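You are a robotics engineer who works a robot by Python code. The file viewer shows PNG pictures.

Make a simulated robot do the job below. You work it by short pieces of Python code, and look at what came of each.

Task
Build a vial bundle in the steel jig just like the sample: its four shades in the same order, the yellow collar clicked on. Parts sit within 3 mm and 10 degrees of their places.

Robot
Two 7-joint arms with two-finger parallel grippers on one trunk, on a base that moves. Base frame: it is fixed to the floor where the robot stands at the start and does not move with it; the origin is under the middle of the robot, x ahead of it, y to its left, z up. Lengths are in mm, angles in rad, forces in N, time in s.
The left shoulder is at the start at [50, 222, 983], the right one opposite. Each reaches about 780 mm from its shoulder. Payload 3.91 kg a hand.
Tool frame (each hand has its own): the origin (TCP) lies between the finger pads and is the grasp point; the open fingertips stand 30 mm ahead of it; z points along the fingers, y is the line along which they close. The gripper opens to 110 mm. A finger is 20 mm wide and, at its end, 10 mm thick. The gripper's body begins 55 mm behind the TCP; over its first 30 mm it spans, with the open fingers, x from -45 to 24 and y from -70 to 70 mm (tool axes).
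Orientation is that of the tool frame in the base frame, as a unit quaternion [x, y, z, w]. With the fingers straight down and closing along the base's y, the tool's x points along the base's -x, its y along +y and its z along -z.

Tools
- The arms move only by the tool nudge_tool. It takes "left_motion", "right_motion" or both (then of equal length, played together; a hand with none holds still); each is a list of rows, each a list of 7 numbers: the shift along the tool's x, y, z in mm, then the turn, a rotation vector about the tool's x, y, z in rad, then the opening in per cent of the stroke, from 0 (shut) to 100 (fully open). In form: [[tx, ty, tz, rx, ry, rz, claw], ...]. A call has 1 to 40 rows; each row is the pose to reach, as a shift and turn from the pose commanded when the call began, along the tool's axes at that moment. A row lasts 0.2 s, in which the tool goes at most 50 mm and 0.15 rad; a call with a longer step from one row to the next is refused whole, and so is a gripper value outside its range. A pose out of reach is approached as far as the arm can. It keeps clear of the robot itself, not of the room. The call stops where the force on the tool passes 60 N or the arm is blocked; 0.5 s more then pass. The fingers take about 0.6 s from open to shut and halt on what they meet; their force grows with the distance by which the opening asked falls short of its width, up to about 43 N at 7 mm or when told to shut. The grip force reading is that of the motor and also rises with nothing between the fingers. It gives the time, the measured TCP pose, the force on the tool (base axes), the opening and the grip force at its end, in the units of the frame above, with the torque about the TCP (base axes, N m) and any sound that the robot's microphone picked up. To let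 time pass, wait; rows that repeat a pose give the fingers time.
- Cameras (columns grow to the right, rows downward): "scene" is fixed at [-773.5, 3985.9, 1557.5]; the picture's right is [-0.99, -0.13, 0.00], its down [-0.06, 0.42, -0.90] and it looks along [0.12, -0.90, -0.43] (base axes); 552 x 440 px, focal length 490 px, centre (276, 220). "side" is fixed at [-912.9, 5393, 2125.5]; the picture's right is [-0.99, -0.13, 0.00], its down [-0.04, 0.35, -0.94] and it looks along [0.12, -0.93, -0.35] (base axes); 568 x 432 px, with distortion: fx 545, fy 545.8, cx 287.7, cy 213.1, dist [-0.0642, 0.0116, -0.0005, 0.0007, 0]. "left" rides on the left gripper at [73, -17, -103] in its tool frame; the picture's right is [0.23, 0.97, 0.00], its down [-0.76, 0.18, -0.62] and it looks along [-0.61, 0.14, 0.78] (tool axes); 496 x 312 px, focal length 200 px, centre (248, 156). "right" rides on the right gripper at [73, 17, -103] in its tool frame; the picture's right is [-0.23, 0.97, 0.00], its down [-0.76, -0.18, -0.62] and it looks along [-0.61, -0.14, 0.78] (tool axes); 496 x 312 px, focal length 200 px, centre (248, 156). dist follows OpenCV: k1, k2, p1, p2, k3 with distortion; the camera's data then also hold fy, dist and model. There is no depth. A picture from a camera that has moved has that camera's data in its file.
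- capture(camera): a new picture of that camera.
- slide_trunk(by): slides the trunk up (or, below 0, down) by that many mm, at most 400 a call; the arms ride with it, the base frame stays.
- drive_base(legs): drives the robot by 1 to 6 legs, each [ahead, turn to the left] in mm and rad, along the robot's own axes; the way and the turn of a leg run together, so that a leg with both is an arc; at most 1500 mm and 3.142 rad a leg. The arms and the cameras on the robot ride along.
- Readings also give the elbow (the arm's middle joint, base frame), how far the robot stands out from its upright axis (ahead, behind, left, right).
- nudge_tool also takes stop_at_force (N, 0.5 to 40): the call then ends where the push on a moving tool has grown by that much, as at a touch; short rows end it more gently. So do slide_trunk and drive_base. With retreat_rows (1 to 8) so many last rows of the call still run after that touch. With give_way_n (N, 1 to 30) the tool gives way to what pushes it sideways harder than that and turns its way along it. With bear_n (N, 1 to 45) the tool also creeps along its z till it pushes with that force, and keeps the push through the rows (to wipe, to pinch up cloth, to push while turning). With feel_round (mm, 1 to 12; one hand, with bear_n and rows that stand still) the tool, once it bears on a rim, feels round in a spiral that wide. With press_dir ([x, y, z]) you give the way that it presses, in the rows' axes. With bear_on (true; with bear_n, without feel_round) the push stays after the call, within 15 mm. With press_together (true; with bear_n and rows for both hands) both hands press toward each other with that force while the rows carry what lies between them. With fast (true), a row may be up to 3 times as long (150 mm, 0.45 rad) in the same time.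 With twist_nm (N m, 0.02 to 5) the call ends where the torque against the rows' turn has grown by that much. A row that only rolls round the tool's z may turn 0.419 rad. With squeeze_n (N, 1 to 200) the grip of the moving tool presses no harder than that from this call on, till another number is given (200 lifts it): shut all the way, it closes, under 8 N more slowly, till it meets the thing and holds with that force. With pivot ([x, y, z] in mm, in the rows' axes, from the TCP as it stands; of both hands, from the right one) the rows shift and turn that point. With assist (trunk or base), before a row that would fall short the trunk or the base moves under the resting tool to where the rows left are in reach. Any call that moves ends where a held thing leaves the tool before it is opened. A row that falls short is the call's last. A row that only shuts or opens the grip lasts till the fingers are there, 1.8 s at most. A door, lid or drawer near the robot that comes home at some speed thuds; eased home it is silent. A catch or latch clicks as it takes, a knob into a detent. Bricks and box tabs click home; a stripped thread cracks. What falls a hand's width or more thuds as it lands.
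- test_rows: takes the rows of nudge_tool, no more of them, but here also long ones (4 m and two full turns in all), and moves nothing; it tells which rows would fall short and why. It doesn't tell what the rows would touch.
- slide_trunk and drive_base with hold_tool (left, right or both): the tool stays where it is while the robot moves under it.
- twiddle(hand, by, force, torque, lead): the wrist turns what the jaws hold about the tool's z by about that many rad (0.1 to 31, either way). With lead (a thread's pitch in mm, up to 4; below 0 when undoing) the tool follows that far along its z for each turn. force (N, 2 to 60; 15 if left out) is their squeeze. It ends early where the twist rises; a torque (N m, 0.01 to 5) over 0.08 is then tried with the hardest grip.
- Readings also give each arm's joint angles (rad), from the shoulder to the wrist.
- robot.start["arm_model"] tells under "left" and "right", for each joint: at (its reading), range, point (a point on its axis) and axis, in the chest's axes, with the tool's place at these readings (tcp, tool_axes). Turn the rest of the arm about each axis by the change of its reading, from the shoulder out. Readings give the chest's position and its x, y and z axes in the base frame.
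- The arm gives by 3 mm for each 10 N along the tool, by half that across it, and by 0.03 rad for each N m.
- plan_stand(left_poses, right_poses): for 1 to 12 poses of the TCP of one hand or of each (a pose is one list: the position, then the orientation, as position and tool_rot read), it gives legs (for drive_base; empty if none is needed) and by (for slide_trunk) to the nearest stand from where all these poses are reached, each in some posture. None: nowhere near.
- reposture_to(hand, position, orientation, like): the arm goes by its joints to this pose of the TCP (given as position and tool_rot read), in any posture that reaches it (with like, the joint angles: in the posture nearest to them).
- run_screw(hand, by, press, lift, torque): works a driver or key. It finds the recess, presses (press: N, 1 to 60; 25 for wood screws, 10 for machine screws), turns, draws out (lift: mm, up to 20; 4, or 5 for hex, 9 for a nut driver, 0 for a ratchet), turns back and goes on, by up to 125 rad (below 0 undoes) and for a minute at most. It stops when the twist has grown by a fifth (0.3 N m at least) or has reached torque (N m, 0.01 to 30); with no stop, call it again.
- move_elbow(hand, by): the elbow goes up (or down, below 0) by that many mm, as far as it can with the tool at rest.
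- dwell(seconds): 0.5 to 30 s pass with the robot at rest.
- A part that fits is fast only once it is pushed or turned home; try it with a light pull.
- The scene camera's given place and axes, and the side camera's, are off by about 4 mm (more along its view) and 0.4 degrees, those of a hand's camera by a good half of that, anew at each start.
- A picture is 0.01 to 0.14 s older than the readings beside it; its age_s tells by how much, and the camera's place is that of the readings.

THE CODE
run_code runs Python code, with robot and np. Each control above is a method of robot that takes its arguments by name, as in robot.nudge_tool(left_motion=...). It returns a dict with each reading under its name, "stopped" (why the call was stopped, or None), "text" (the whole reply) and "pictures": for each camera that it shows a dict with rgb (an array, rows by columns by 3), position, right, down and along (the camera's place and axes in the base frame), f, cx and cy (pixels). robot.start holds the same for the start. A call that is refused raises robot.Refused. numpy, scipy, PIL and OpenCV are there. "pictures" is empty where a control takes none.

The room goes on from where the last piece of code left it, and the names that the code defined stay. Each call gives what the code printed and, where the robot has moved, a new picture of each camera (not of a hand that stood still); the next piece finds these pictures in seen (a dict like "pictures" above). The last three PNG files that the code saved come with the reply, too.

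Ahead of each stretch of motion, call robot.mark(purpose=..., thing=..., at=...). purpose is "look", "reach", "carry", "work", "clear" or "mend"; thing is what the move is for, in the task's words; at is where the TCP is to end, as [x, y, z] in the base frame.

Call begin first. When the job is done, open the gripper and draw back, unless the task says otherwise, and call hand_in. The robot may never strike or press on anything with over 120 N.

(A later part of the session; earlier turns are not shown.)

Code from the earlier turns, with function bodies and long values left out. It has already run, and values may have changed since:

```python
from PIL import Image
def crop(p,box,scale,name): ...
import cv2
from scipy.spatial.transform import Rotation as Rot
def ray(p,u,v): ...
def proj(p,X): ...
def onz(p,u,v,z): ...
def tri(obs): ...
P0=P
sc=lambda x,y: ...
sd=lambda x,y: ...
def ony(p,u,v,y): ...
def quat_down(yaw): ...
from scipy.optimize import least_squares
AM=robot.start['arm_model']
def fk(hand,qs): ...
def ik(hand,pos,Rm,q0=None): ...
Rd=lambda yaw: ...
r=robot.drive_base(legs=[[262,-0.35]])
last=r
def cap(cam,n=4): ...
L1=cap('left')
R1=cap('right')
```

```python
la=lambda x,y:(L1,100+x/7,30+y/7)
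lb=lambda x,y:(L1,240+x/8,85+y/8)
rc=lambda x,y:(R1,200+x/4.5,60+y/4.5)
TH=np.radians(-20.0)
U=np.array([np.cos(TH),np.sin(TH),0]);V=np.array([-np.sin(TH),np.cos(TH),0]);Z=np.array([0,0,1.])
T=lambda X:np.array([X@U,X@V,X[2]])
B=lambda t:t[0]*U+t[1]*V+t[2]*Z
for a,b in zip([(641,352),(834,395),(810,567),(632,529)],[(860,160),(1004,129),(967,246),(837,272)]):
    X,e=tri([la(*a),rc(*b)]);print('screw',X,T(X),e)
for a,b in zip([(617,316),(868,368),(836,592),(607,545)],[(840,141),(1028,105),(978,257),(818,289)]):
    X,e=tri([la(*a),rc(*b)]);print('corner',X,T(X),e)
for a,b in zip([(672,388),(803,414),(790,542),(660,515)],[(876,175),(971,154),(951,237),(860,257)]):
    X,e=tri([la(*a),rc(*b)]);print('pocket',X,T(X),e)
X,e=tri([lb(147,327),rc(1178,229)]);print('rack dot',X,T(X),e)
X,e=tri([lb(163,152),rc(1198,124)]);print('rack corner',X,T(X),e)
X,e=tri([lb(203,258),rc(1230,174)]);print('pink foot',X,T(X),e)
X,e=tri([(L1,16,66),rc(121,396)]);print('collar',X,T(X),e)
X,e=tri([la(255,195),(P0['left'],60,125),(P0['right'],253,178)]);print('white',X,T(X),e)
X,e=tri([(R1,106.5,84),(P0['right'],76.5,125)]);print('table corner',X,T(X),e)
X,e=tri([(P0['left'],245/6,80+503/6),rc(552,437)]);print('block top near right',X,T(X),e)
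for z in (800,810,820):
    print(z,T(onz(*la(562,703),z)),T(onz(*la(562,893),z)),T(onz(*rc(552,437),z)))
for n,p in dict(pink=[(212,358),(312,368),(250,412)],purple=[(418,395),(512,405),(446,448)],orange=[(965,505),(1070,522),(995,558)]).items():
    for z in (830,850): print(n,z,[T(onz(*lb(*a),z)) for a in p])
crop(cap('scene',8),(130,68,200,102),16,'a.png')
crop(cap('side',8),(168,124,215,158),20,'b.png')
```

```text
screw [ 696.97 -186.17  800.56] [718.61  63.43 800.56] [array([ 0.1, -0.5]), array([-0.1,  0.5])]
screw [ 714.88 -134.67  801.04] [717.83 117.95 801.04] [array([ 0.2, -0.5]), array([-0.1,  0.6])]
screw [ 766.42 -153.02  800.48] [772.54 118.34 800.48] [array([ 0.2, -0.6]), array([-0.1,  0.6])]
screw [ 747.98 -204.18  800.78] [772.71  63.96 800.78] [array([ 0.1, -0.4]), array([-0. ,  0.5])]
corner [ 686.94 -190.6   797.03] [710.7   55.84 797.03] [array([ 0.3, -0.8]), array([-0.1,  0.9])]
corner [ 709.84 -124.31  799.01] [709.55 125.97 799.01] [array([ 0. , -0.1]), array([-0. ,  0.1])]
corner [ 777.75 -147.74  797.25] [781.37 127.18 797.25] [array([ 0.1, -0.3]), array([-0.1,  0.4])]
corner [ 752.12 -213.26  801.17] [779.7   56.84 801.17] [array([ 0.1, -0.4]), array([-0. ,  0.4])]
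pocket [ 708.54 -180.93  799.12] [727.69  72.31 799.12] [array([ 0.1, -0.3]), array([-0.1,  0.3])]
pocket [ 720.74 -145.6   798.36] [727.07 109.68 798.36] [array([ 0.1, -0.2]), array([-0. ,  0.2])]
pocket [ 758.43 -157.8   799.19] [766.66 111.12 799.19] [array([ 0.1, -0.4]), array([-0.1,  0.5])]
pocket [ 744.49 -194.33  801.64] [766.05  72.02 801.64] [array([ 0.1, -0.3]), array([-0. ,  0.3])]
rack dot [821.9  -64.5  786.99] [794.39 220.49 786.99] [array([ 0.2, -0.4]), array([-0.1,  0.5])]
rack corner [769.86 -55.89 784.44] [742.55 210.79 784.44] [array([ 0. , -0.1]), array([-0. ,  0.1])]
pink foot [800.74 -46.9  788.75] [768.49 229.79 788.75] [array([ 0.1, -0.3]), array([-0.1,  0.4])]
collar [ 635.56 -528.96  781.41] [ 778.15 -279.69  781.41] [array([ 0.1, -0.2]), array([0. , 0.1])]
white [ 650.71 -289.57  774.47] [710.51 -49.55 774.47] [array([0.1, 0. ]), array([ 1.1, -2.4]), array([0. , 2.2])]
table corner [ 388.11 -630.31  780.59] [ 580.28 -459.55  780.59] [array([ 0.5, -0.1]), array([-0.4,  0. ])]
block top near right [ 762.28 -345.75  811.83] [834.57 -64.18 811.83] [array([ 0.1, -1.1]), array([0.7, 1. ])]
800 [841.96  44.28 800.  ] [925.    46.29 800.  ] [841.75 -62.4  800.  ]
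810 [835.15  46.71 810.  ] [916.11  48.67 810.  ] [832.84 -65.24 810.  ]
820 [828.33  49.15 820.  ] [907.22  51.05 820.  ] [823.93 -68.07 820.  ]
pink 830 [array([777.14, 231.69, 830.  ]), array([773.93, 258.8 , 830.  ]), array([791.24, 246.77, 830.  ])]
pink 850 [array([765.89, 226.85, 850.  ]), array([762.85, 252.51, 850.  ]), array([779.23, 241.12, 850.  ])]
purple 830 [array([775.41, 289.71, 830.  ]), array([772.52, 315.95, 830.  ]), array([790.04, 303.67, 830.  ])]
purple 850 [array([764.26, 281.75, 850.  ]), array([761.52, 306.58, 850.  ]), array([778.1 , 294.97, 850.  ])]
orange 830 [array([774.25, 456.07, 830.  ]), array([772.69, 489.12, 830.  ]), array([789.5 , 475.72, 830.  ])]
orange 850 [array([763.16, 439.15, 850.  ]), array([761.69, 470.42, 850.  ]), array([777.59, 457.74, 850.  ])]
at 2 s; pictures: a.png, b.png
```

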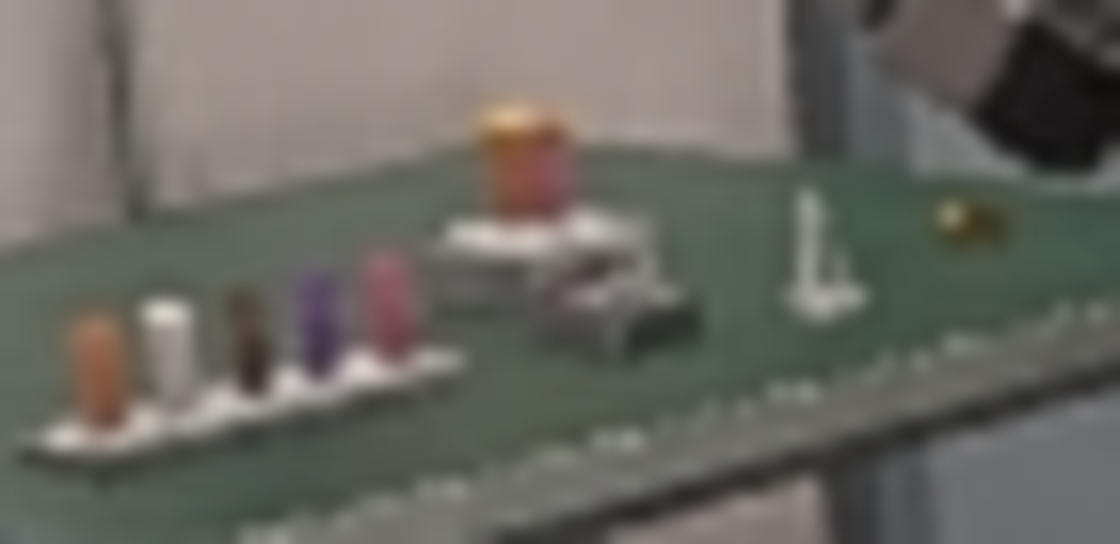

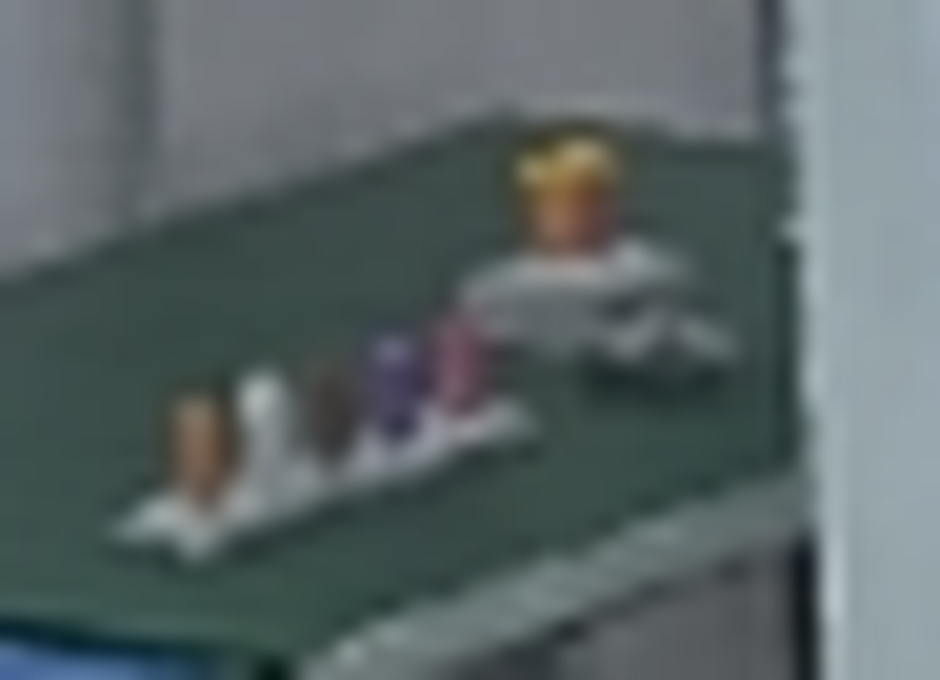

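```python
def Rt(yaw_deg,tilt_deg=0):
    # tool down, yaw relative to the bench frame; tilt>0 leans the fingers towards tool -x
    return (Rot.from_euler('z',TH+np.radians(yaw_deg))*Rot.from_quat([0,1,0,0])*Rot.from_euler('y',-np.radians(tilt_deg))).as_matrix()
state={}
def upd(r):
    global last
    last=r
    for h in('left','right'):
        if h+'_position' in r:
            state[h]=dict(p=np.array(r[h+'_position'],float),R=Rot.from_quat(r[h+'_tool_rot']).as_matrix(),w=r[h+'_grip_width'],q=np.array(r[h+'_joint angles']))
upd(last)
def camof(h,p,R):
    s=1 if h=='left' else -1
    ref=L1 if h=='left' else R1; st=ST1[h]
    M=R@st['R'].T
    return dict(position=p+M@(ref['position']-st['p']),right=M@ref['right'],down=M@ref['down'],along=M@ref['along'],f=200.3,cx=248,cy=156)
ST1={h:dict(state[h]) for h in state}
pts=dict(sampletop=[875,-8,870],samplefoot=[875,-8,812],jig=[746,91,800],pink=[775,243,840],orange=[775,460,840])
for pose in ([780,130,990],[790,90,990],[800,70,975],[790,100,960]):
    c=camof('left',B(pose),Rt(0))
    print(pose,{k:proj(c,B(v)).round() for k,v in pts.items()},ik('left',np.array([pose[0]-256,pose[1]-46,pose[2]-983]),Rd(0),state['left']['q']))
print(T(state['left']['p']),T(state['right']['p']),T(np.array(last['chest position'])))
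crop(L1,(0,0,496,312),2,'a.png')
```

```text
[780, 130, 990] {'sampletop': array([128., 132.]), 'samplefoot': array([146., 112.]), 'jig': array([224.,  32.]), 'pink': array([335.,  93.]), 'orange': array([472., 127.])} (array([ 2.  ,  0.23, -1.65,  1.01, -1.22,  1.81, -2.34]), np.float64(0.0017544517729428373))
[790, 90, 990] {'sampletop': array([160., 132.]), 'samplefoot': array([173., 112.]), 'jig': array([257.,  31.]), 'pink': array([367.,  93.]), 'orange': array([501., 127.])} (array([ 1.99,  0.08, -1.66,  0.83, -1.22,  1.81, -2.36]), np.float64(0.003125375185153583))
[800, 70, 975] {'sampletop': array([172., 135.]), 'samplefoot': array([184., 113.]), 'jig': array([276.,  28.]), 'pink': array([392.,  93.]), 'orange': array([530., 129.])} (array([ 1.96, -0.01, -1.68,  0.72, -1.23,  1.79, -2.4 ]), np.float64(0.004434886507397372))
[790, 100, 960] {'sampletop': array([142., 144.]), 'samplefoot': array([159., 120.]), 'jig': array([250.,  33.]), 'pink': array([371., 101.]), 'orange': array([517., 137.])} (array([ 1.95,  0.15, -1.67,  0.95, -1.24,  1.75, -2.33]), np.float64(0.002114896958867473))
[ 643.04  159.77 1098.9 ] [ 588.77 -183.81 1064.2 ] [255.87  46.09 983.1 ]
at 2 s; pictures: a.png
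```

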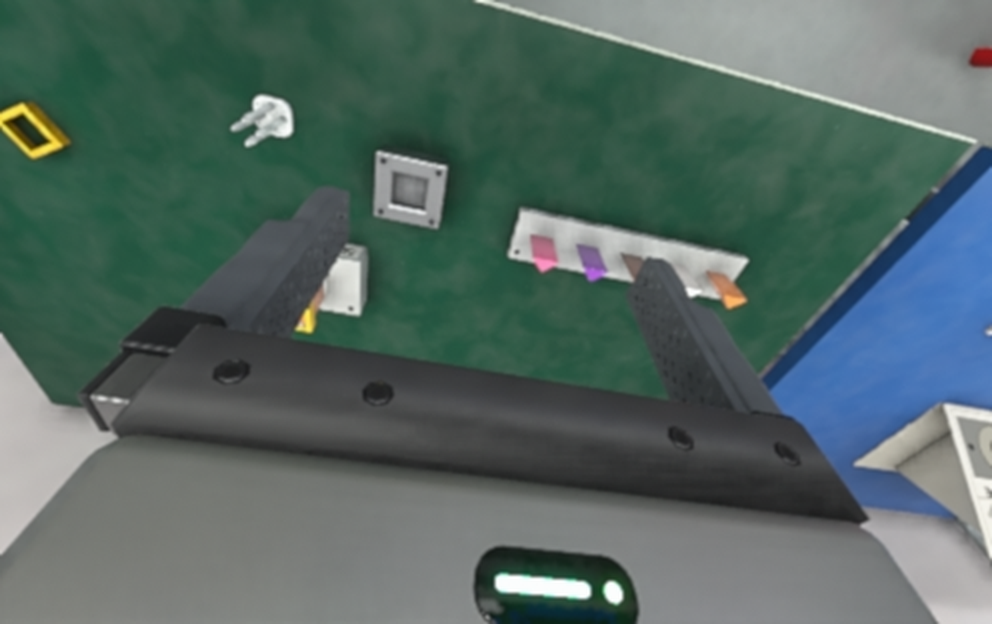

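```python
from scipy.spatial.transform import Slerp
from scipy.interpolate import PchipInterpolator
cmd={h:dict(p=state[h]['p'].copy(),R=state[h]['R'].copy(),g=100.) for h in state}
def mkrows(h,path,g=None,vmax=38,wmax=0.125,nmin=2,from_cmd=False,hold=0):
    """path: list of (bench xyz, yaw_deg[, tilt]) ; smooth path from the present pose; yaw is unwrapped by the caller"""
    s=cmd[h] if from_cmd else state[h]
    p0,R0=s['p'],s['R']
    y0=yawnow[h]
    Pn=[T(p0)]+[np.array(w[0],float) for w in path]
    Yn=[y0]+[w[1] for w in path]
    Tn=[tiltnow[h]]+[(w[2] if len(w)>2 else 0) for w in path]
    seg=[max(np.linalg.norm(Pn[i+1]-Pn[i])/vmax,np.radians(np.hypot(Yn[i+1]-Yn[i],Tn[i+1]-Tn[i]))/wmax,1e-3) for i in range(len(path))]
    tt=np.r_[0,np.cumsum(seg)]
    F=PchipInterpolator(tt,np.c_[np.array(Pn),Yn,Tn])
    dR0=Rot.from_matrix(R0@Rt(y0,tiltnow[h]).T).as_rotvec()
    g0=cmd[h]['g']; g=g0 if g is None else g
    n=max(nmin,int(np.ceil(tt[-1]))+1)
    while True:
        # trapezoid speed profile
        k=min(2.0,n/2); x=(np.arange(n*20)+.5)/20
        v=np.minimum(1,np.minimum(x,n-x)/k); ss=np.cumsum(v)[19::20]; ss/=ss[-1]
        rows=[];pp=np.zeros(3);Rp=np.eye(3);ok=True
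        for a in ss:
            w=F(a*tt[-1]); Rw=Rot.from_rotvec(dR0*(1-a)).as_matrix()@Rt(w[3],w[4])
            d=R0.T@(B(w[:3])-p0); Rr=R0.T@Rw
            if np.linalg.norm(d-pp)>min(49,vmax*1.3) or Rot.from_matrix(Rp.T@Rr).magnitude()>0.147: ok=False;break
            pp,Rp=d,Rr
            rows.append([*map(float,d),*map(float,Rot.from_matrix(Rr).as_rotvec()),float(g0+(g-g0)*min(1,a*1.5))])
        if ok:break
        n+=1
    rows+= [rows[-1]]*hold
    return rows,dict(p=B(Pn[-1]),R=Rt(Yn[-1],Tn[-1]),g=g,yaw=Yn[-1],tilt=Tn[-1])
yawnow=dict(left=0.,right=0.);tiltnow=dict(left=0.,right=0.)
def yawof(R):
    x=-R[:,0]; return np.degrees(np.arctan2(x@V,x@U))
def show(h):
    s=state[h]
    print(h,'t',last['clock'],'stopped',last['stopped'],'| pos',T(s['p']),'yaw %.2f'%yawof(s['R']),'zaxis',np.round(T(s['R'][:,2])*1000),'w',s['w'],'ff',last[h+'_finger_force'],'F',T(np.array(last[h+'_force'])),'Tq',T(np.array(last[h+'_torque'])),'q',s['q'])
    for l in last['text'].split('\n'):
        if not l.startswith(('left_','right_','clock','trunk tr','robot x','stands','chest')): print('   ',l)
def go(h,path,g=None,test=False,kw={},**a):
    rows,c=mkrows(h,path,g,**a)
    if test:
        print(len(rows),robot.test_rows(**{h+'_motion':rows})['text']);return
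    r=robot.nudge_tool(**{h+'_motion':rows},**kw);upd(r)
    cmd[h]=c;yawnow[h]=c['yaw'];tiltnow[h]=c['tilt'];show(h);return r
go('left',[([785,110,965],0)],g=42,test=True)
robot.mark(purpose="look",thing="sample bundle",at=list(map(float,B([785,110,965]))))
go('left',[([785,110,965],0)],g=42)
L2=cap('left',1)
crop(L2,(90,80,200,170),10,'a.png')
crop(L2,(190,0,290,70),11,'b.png')
crop(L2,(310,50,496,170),7,'c.png')
```

```text
7 every row is in reach
left t 4.4 stopped None | pos [785.74 111.25 966.7 ] yaw 0.08 zaxis [    2.     0. -1000.] w 46.0 ff 0.1 F [ 0.6   0.11 -0.6 ] Tq [-0.03 -0.    0.  ] q [ 2.04  0.17 -1.81  1.   -1.11  1.7  -2.34]
    left joints allow a turn about the tool's z of: [0.698, -5.585]
at 4 s; pictures: scene, left, side, a.png, b.png, c.png
```

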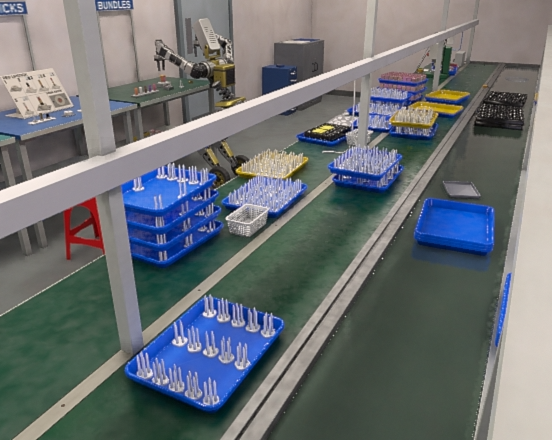

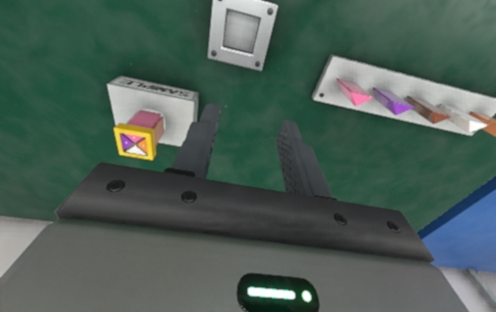

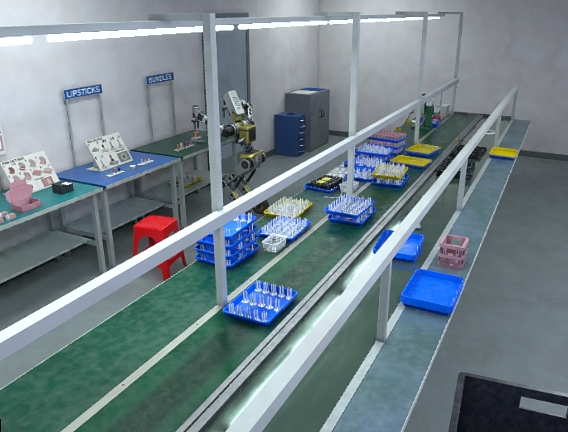

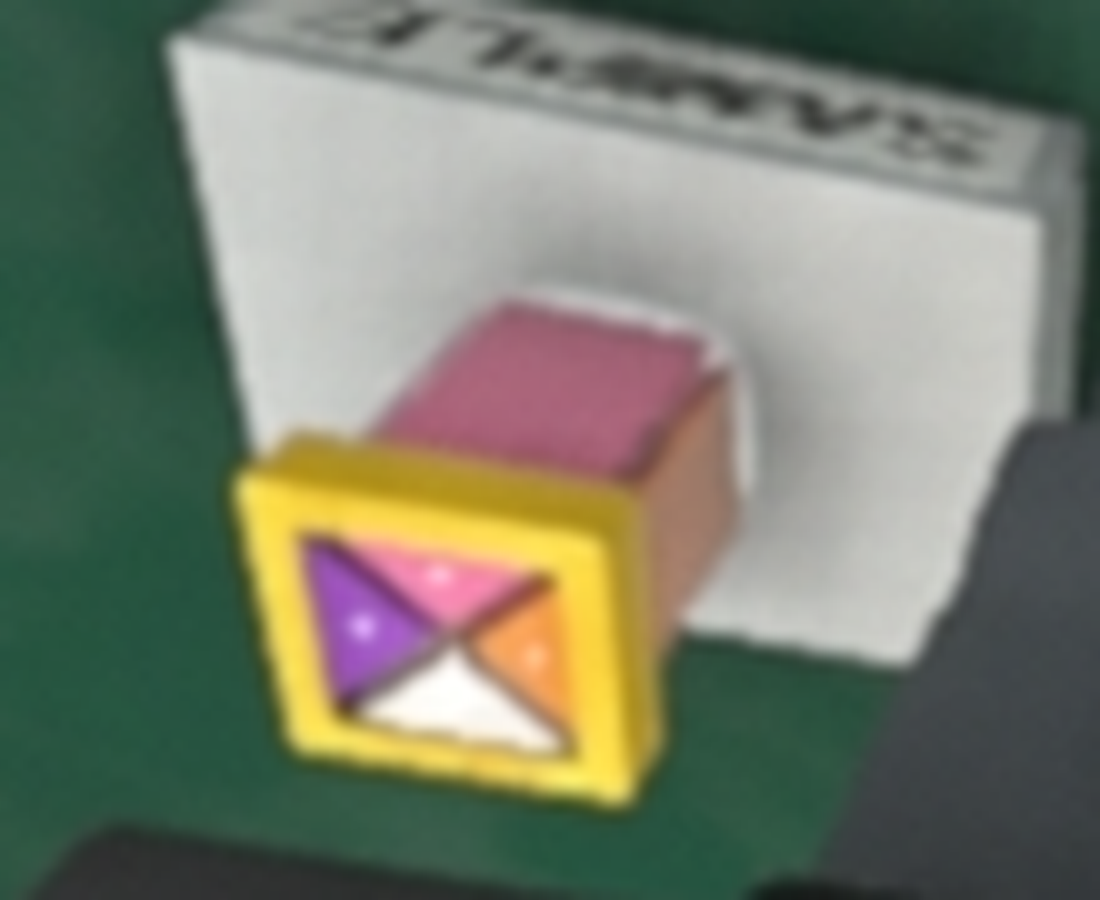

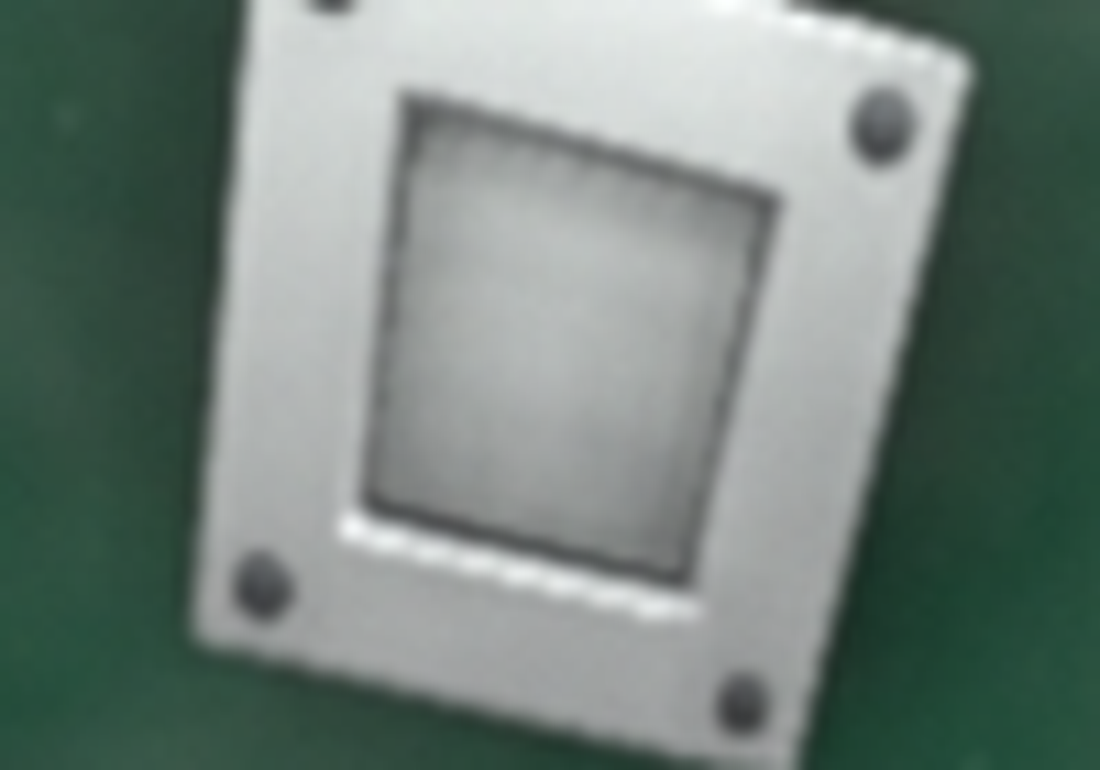

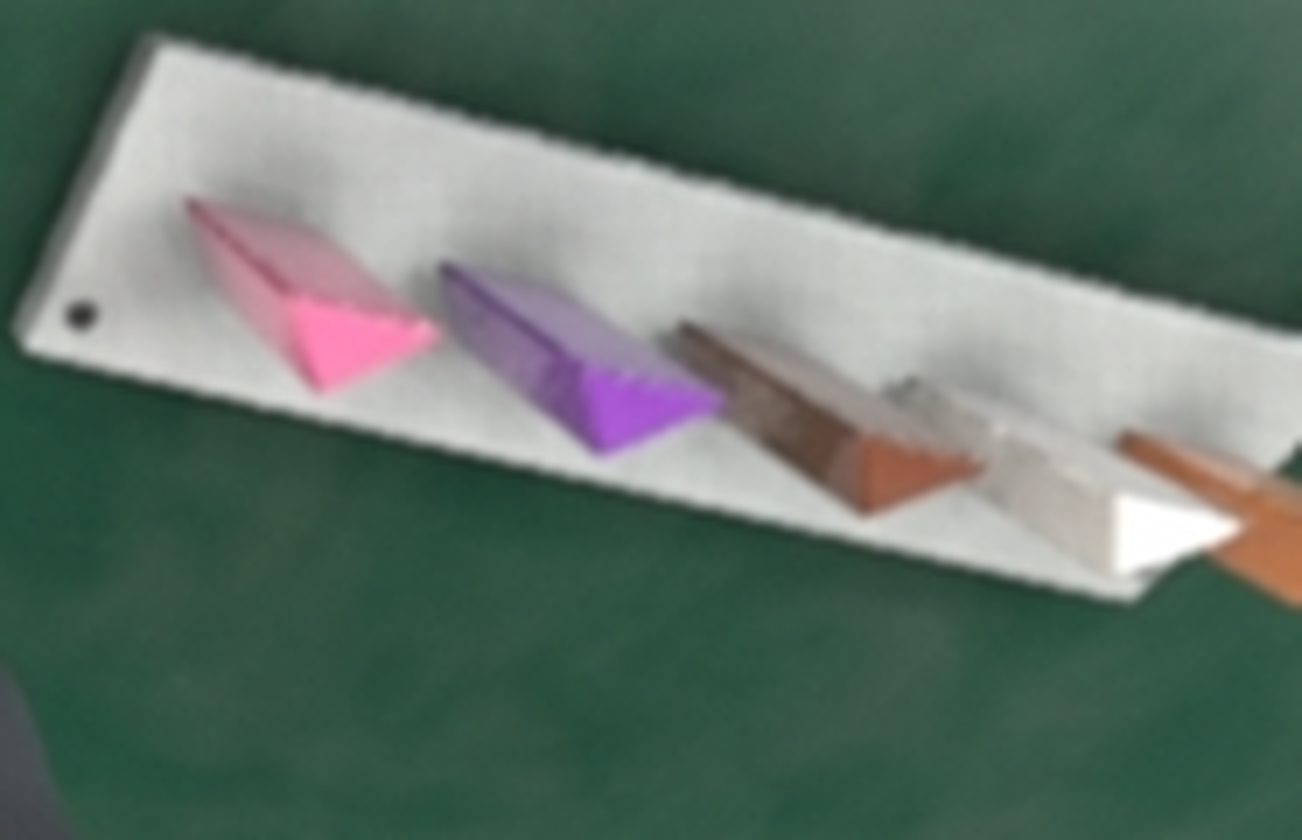

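```python
L2=cap('left',6)
a2=lambda x,y:(L2,90+x/10,80+y/10)
b2=lambda x,y:(L2,190+x/11,y/11)
c2=lambda x,y:(L2,310+x/7,50+y/7)
def tt(n,obs):
    X,e=tri(obs);print(n,T(X),e);return T(X)
tt('collar far left',[la(390,955),a2(633,805)])
tt('block near left',[la(562,703),a2(1042,213)])
tt('block far left',[la(562,893),a2(912,665)])
tt('block near right',[rc(552,437),a2(168,40),(P0['left'],245/6,80+503/6)])
for a,b in zip([(834,395),(810,567),(632,529)],[(883,125),(742,705),(262,585)]): tt('screw',[la(*a),b2(*b)])
tt('rack dot',[lb(147,327),c2(81,314)])
tt('pink foot',[lb(203,258),c2(187,199)])
tt('purple foot',[lb(387,297),c2(441,263)])
tt('brown foot',[lb(565,331),c2(680,322)])
tt('orange foot',[lb(905,405),c2(1119,435)])
for a,b in zip([(212,358),(312,368),(250,412)],[(285,295),(440,332),(322,394)]): tt('pink top',[lb(*a),c2(*b)])
for a,b in zip([(418,395),(512,405),(446,448)],[(582,364),(728,402),(602,457)]): tt('purple top',[lb(*a),c2(*b)])
for z in (860,865,870):
    print(z)
    print(' outer',[T(onz(*a2(*p),z))[:2] for p in [(236,478),(607,537),(633,805),(290,750)]])
    print(' inner',[T(onz(*a2(*p),z))[:2] for p in [(298,535),(557,578),(578,758),(335,713)]])
    print(' dots',[T(onz(*a2(*p),z))[:2] for p in [(440,575),(363,626),(535,656),(450,637)]])
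for z in (812,815,818):
    print(' foot',z,[T(onz(*a2(*p),z))[:2] for p in [(505,300),(705,338),(727,368),(742,520)]])
crop(L2,(100,100,180,170),14,'a.png')
crop(L1,(108,38,156,82),20,'b.png')
crop(P0['left'],(28,108,76,148),20,'c.png')
```

```text
collar far left [932.78  -1.46 838.1 ] [array([ 0.1, -0.1]), array([-0.3,  0.1])]
block near left [843.    44.76 798.85] [array([0.3, 0.1]), array([-0.5, -0.3])]
block far left [926.05  38.13 799.99] [array([-3.3, -0.3]), array([5. , 0.5])]
block near right [838.62 -64.16 809.13] [array([0.4, 1.6]), array([-0.7, -1.4]), array([ 1. , -0.7])]
screw [719.39 118.56 800.76] [array([0.4, 0.3]), array([-0.6, -0.7])]
screw [774.21 118.86 800.89] [array([0.3, 0.3]), array([-0.5, -0.6])]
screw [775.19  63.97 798.35] [array([0.3, 0.1]), array([-0.6, -0.4])]
rack dot [795.98 220.87 787.77] [array([0.2, 0.3]), array([-0.3, -0.6])]
pink foot [769.93 230.3  788.6 ] [array([0.1, 0.3]), array([-0.2, -0.5])]
purple foot [769.47 285.61 789.26] [array([0.1, 0.3]), array([-0.2, -0.6])]
brown foot [768.85 341.2  788.41] [array([0.1, 0.5]), array([-0.2, -0.8])]
orange foot [769.14 453.3  787.61] [array([0.1, 0.4]), array([-0.1, -0.6])]
pink top [770.27 228.62 841.55] [array([-0.1, -0.2]), array([0.1, 0.3])]
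pink top [768.74 256.   841.49] [array([0.2, 0.5]), array([-0.3, -1. ])]
pink top [783.89 243.32 842.36] [array([0., 0.]), array([-0. , -0.1])]
purple top [769.76 285.68 839.78] [array([-0. , -0.1]), array([0. , 0.2])]
purple top [768.   311.8  841.37] [array([0.2, 0.8]), array([-0.3, -1.4])]
purple top [783.24 298.7  841.79] [array([0. , 0.1]), array([-0.1, -0.2])]
860
 outer [array([869.43, -35.4 ]), array([867.92,   7.26]), array([911.61,   7.87]), array([912.13, -35.83])]
 inner [array([876.26, -29.46]), array([875.58,   0.82]), array([904.81,   1.23]), array([904.22, -29.11])]
 dots [array([878.43, -13.25]), array([888.75, -23.62]), array([888.66,  -2.88]), array([888.02, -13.11])]
865
 outer [array([865.68, -32.32]), array([864.2 ,   9.31]), array([906.84,   9.91]), array([907.35, -32.74])]
 inner [array([872.34, -26.52]), array([871.67,   3.03]), array([900.2 ,   3.43]), array([899.63, -26.18])]
 dots [array([874.46, -10.71]), array([884.53, -20.82]), array([884.44,  -0.58]), array([883.82, -10.57])]
870
 outer [array([861.92, -29.24]), array([860.48,  11.37]), array([902.07,  11.95]), array([902.57, -29.65])]
 inner [array([868.42, -23.59]), array([867.77,   5.24]), array([895.6 ,   5.63]), array([895.04, -23.25])]
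 dots [array([870.48,  -8.16]), array([880.31, -18.03]), array([880.22,   1.72]), array([879.62,  -8.02])]
 foot 812 [array([866.7 , -23.67]), array([866.33,   3.06]), array([870.43,   5.92]), array([895.92,   7.36])]
 foot 815 [array([864.9 , -22.31]), array([864.53,   4.11]), array([868.59,   6.94]), array([893.77,   8.37])]
 foot 818 [array([863.1 , -20.94]), array([862.73,   5.16]), array([866.75,   7.96]), array([891.63,   9.37])]
at 4 s; pictures: a.png, b.png, c.png
```

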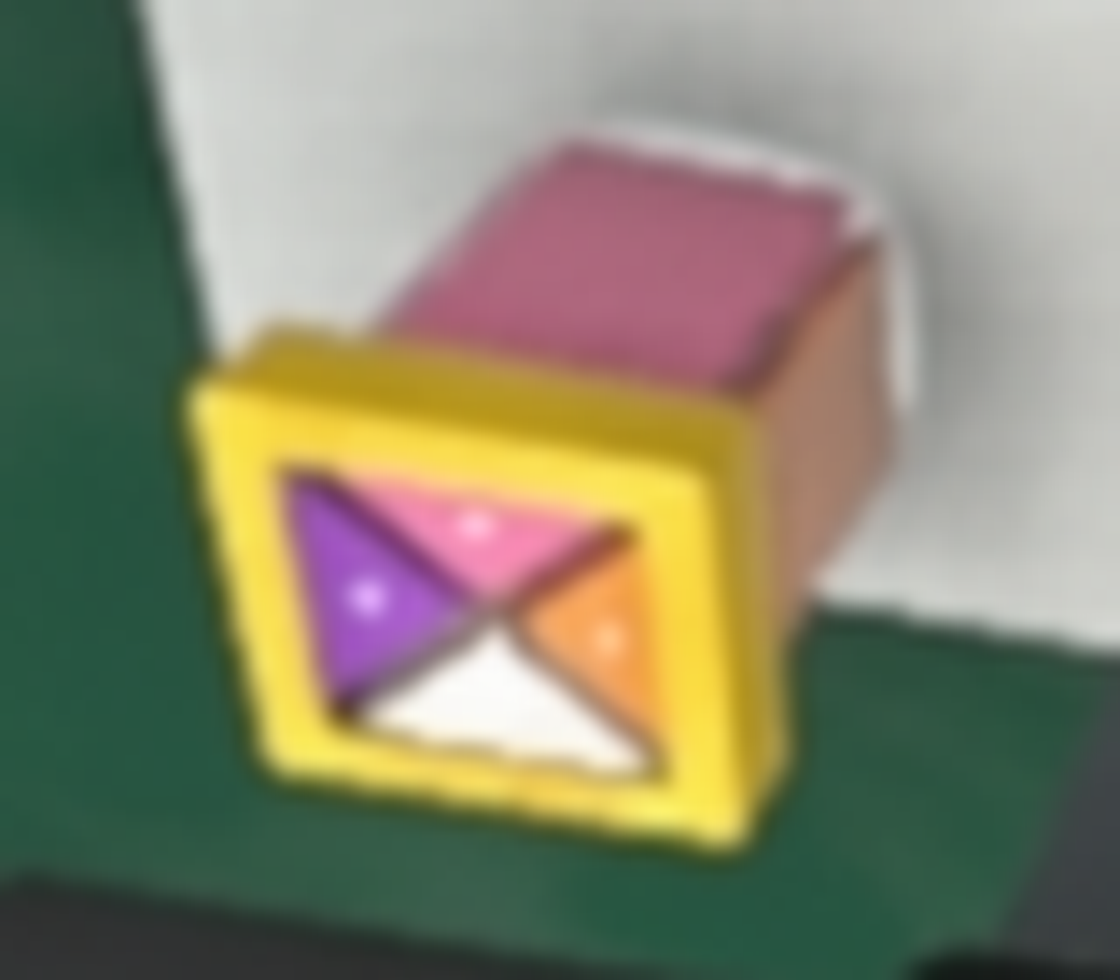

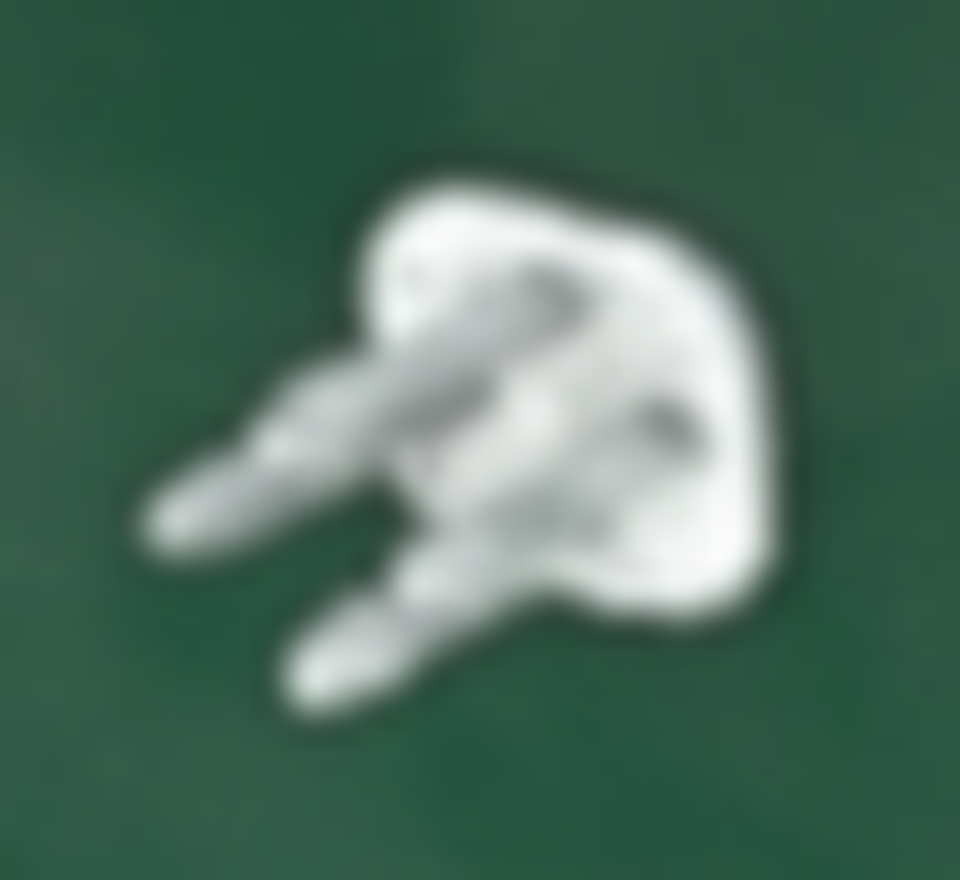

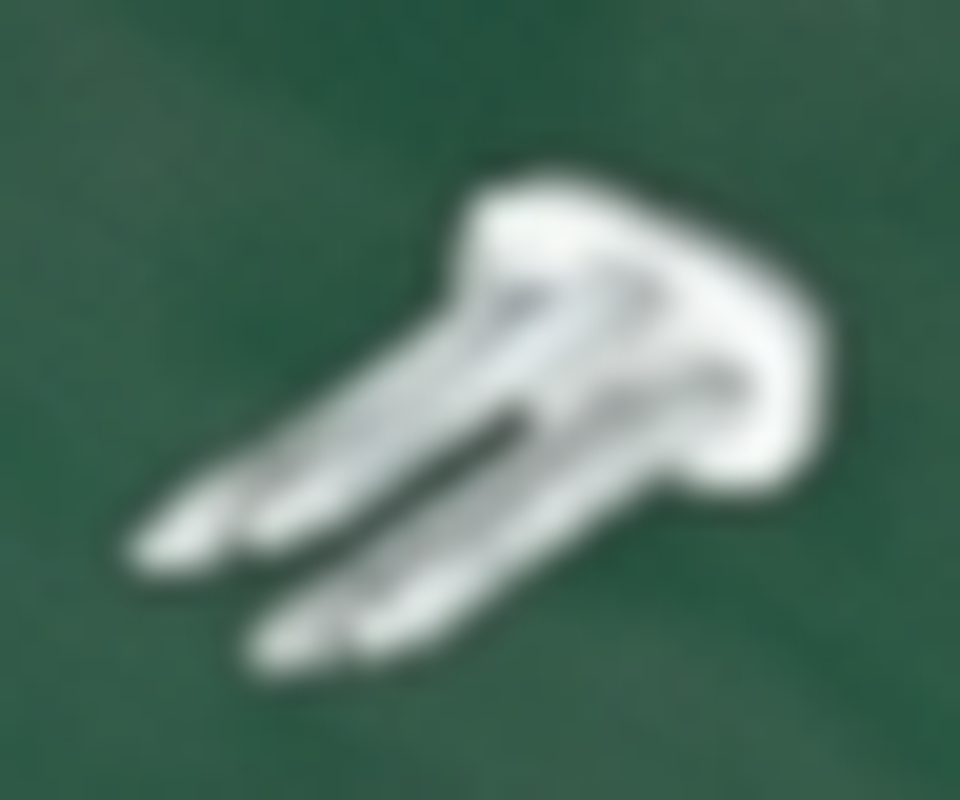

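```python
lw=lambda x,y:(L1,108+x/20,38+y/20)
pw=lambda x,y:(P0['left'],28+x/20,108+y/20)
tips=[tt('tip',[lw(*a),pw(*b)]) for a,b in zip([(165,525),(270,445),(310,682),(420,582)],[(155,552),(262,532),(268,652),(378,634)])]
tips=np.array(tips);print(tips.mean(0))
for z in (838,):
    tp=np.array([T(onz(*lw(*a),z)) for a in [(165,525),(270,445),(310,682),(420,582)]]);print(tp,tp.mean(0))
print([T(onz(*lw(*a),783)) for a in [(560,290),(680,420)]])
def ortho(p,u0,v0,z,half=40,s=10,yaw=0):
    # top view in bench axes: picture up = +u, picture left = +v
    n=int(2*half*s); a=(np.arange(n)+.5)/s-half
    du,dv=np.meshgrid(-a,-a,indexing='ij')
    X=(u0+du)[...,None]*U+(v0+dv)[...,None]*V+z*Z
    uv=proj(p,X).astype(np.float32)-0.5
    return np.clip(cv2.remap(np.asarray(p['rgb'],np.float32),uv[...,0],uv[...,1],cv2.INTER_CUBIC),0,255).astype(np.uint8)
def grid(im,half,s,step=10):
    im=im.copy();n=im.shape[0]
    for k in np.arange(-(half//step)*step,half+1,step):
        x=int(round((k+half)*s));ov=im.copy()
        cv2.line(ov,(x,0),(x,n),(255,0,0) if k==0 else (0,200,255),1);cv2.line(ov,(0,x),(n,x),(255,0,0) if k==0 else (0,200,255),1)
        im=cv2.addWeighted(ov,.45,im,.55,0)
    return im
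def sv(name,*ims): Image.fromarray(np.hstack(ims)).save(name)
sv('a.png',grid(ortho(L1,709,-48,783,35,8),35,8),grid(ortho(L2,746,91,800,35,8),35,8))
sv('b.png',grid(ortho(R1,778,-280,790,35,8),35,8),grid(ortho(L1,778,-280,790,35,8),35,8))
```

```text
tip [706.39 -54.03 841.42] [array([-0.1, -0.1]), array([0.1, 0. ])]
tip [697.98 -44.91 840.68] [array([-0.2, -0.1]), array([0.2, 0. ])]
tip [718.03 -45.31 839.05] [array([-0.2, -0.1]), array([0.2, 0. ])]
tip [706.49 -34.13 840.77] [array([-0.2, -0.1]), array([0.2, 0. ])]
[707.22 -44.59 840.48]
[[707.7  -55.69 838.  ]
 [698.95 -46.03 838.  ]
 [718.46 -45.57 838.  ]
 [707.56 -35.18 838.  ]] [708.17 -45.62 838.  ]
[array([697.95, -45.67, 783.  ]), array([707.25, -35.65, 783.  ])]
at 4 s; pictures: a.png, b.png
```

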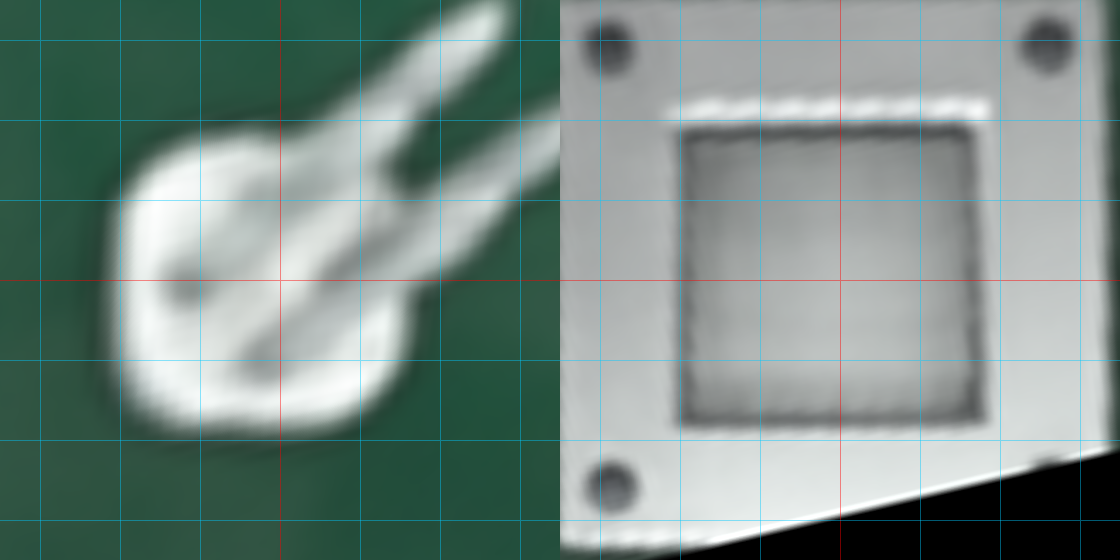

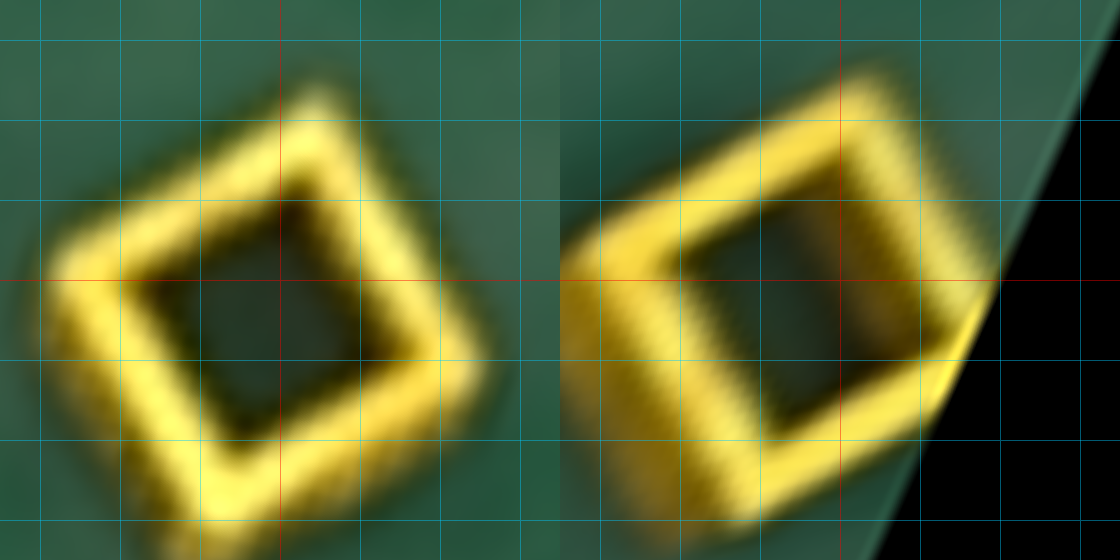

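```python
def go2(pl,pr,gl=None,gr=None,test=False,kw={},**a):
    rl,cl=mkrows('left',pl,gl,**a);rr,cr=mkrows('right',pr,gr,**a)
    n=max(len(rl),len(rr))
    a2_=dict(a);a2_['nmin']=n
    rl,cl=mkrows('left',pl,gl,**a2_);rr,cr=mkrows('right',pr,gr,**a2_)
    assert len(rl)==len(rr)
    if test:
        print(len(rl),robot.test_rows(left_motion=rl,right_motion=rr)['text']);return
    r=robot.nudge_tool(left_motion=rl,right_motion=rr,**kw);upd(r)
    for h,c in(('left',cl),('right',cr)):
        cmd[h]=c;yawnow[h]=c['yaw'];tiltnow[h]=c['tilt'];show(h)
VIEWS={}
def snap(h,name,n=4):
    p=cap(h,n);p['hand']=h;p['tp']=state[h]['p'].copy();p['tR']=state[h]['R'].copy();p['w']=state[h]['w'];VIEWS[name]=p;return p
for nm,p,h in(('L1',L1,'left'),('R1',R1,'right')):
    p['hand']=h;p['tp']=ST1[h]['p'];p['tR']=ST1[h]['R'];VIEWS[nm]=p
L2['hand']='left';L2['tp']=state['left']['p'].copy();L2['tR']=state['left']['R'].copy();VIEWS['L2']=L2
pl=[([776,466.5,905],90)];pr=[([708,-45,900],-45)]
go2(pl,pr,38,42,test=True)
for p in (L1,L2,R1):
    print(p['tR'].T@(p['position']-p['tp']),np.round(np.array([p['tR'].T@p[k] for k in('right','down','along')])*1e4))
```

```text
14 every row is in reach
[  74.73  -17.73 -102.5 ] [[ 2285.  9736.     9.]
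 [-7613.  1792. -6233.]
 [-6068.  1417.  7821.]]
[  72.75  -18.21 -101.85] [[ 2277.  9737.    -3.]
 [-7625.  1781. -6220.]
 [-6057.  1418.  7829.]]
[  74.58   17.47 -103.  ] [[-2283.  9736.     9.]
 [-7610. -1779. -6240.]
 [-6074. -1430.  7815.]]
at 4 s; pictures: scene, side
```

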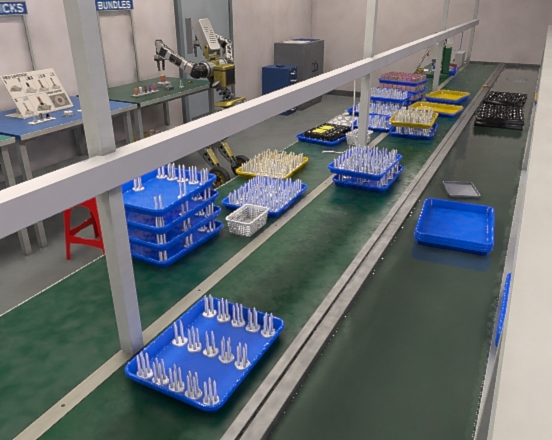

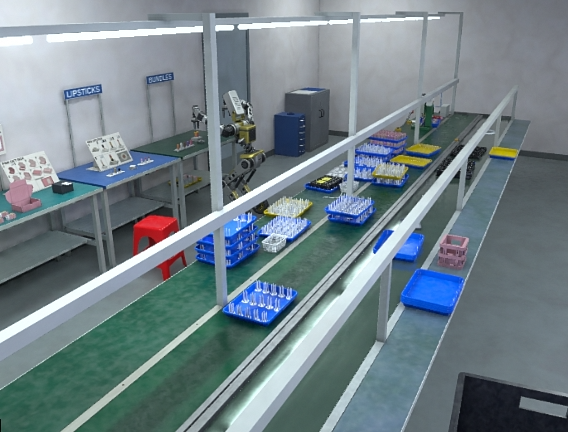

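```python
robot.mark(purpose="reach",thing="white pinned base (right hand) and orange vial (left hand)",at=list(map(float,B([708,-45,900]))))
go2(pl,pr,38,42)
R3=snap('right','R3');L3=snap('left','L3')
crop(R3,(170,20,330,170),6,'a.png')
crop(L3,(150,0,350,170),5.5,'b.png')
```

```text
left t 7.7 stopped None | pos [775.2  466.78 903.4 ] yaw 90.21 zaxis [   -8.    -1. -1000.] w 41.7 ff 0.0 F [ 0.35 -0.09  0.7 ] Tq [ 0.01 -0.03  0.  ] q [ 2.08  0.87 -2.11  1.09 -1.23  1.62 -1.44]
    left joints allow a turn about the tool's z of: [1.571, -4.538]
    right joints allow a turn about the tool's z of: [4.538, -1.745]
right t 7.7 stopped None | pos [708.04 -44.84 900.4 ] yaw -45.09 zaxis [    5.    -5. -1000.] w 45.9 ff 0.1 F [ 0.23 -0.34  0.8 ] Tq [-0.02  0.02  0.  ] q [ 2.1   0.44 -1.93  1.61 -1.1   1.45 -1.3 ]
    left joints allow a turn about the tool's z of: [1.571, -4.538]
    right joints allow a turn about the tool's z of: [4.538, -1.745]
at 8 s; pictures: scene, right, left, side, a.png, b.png
```

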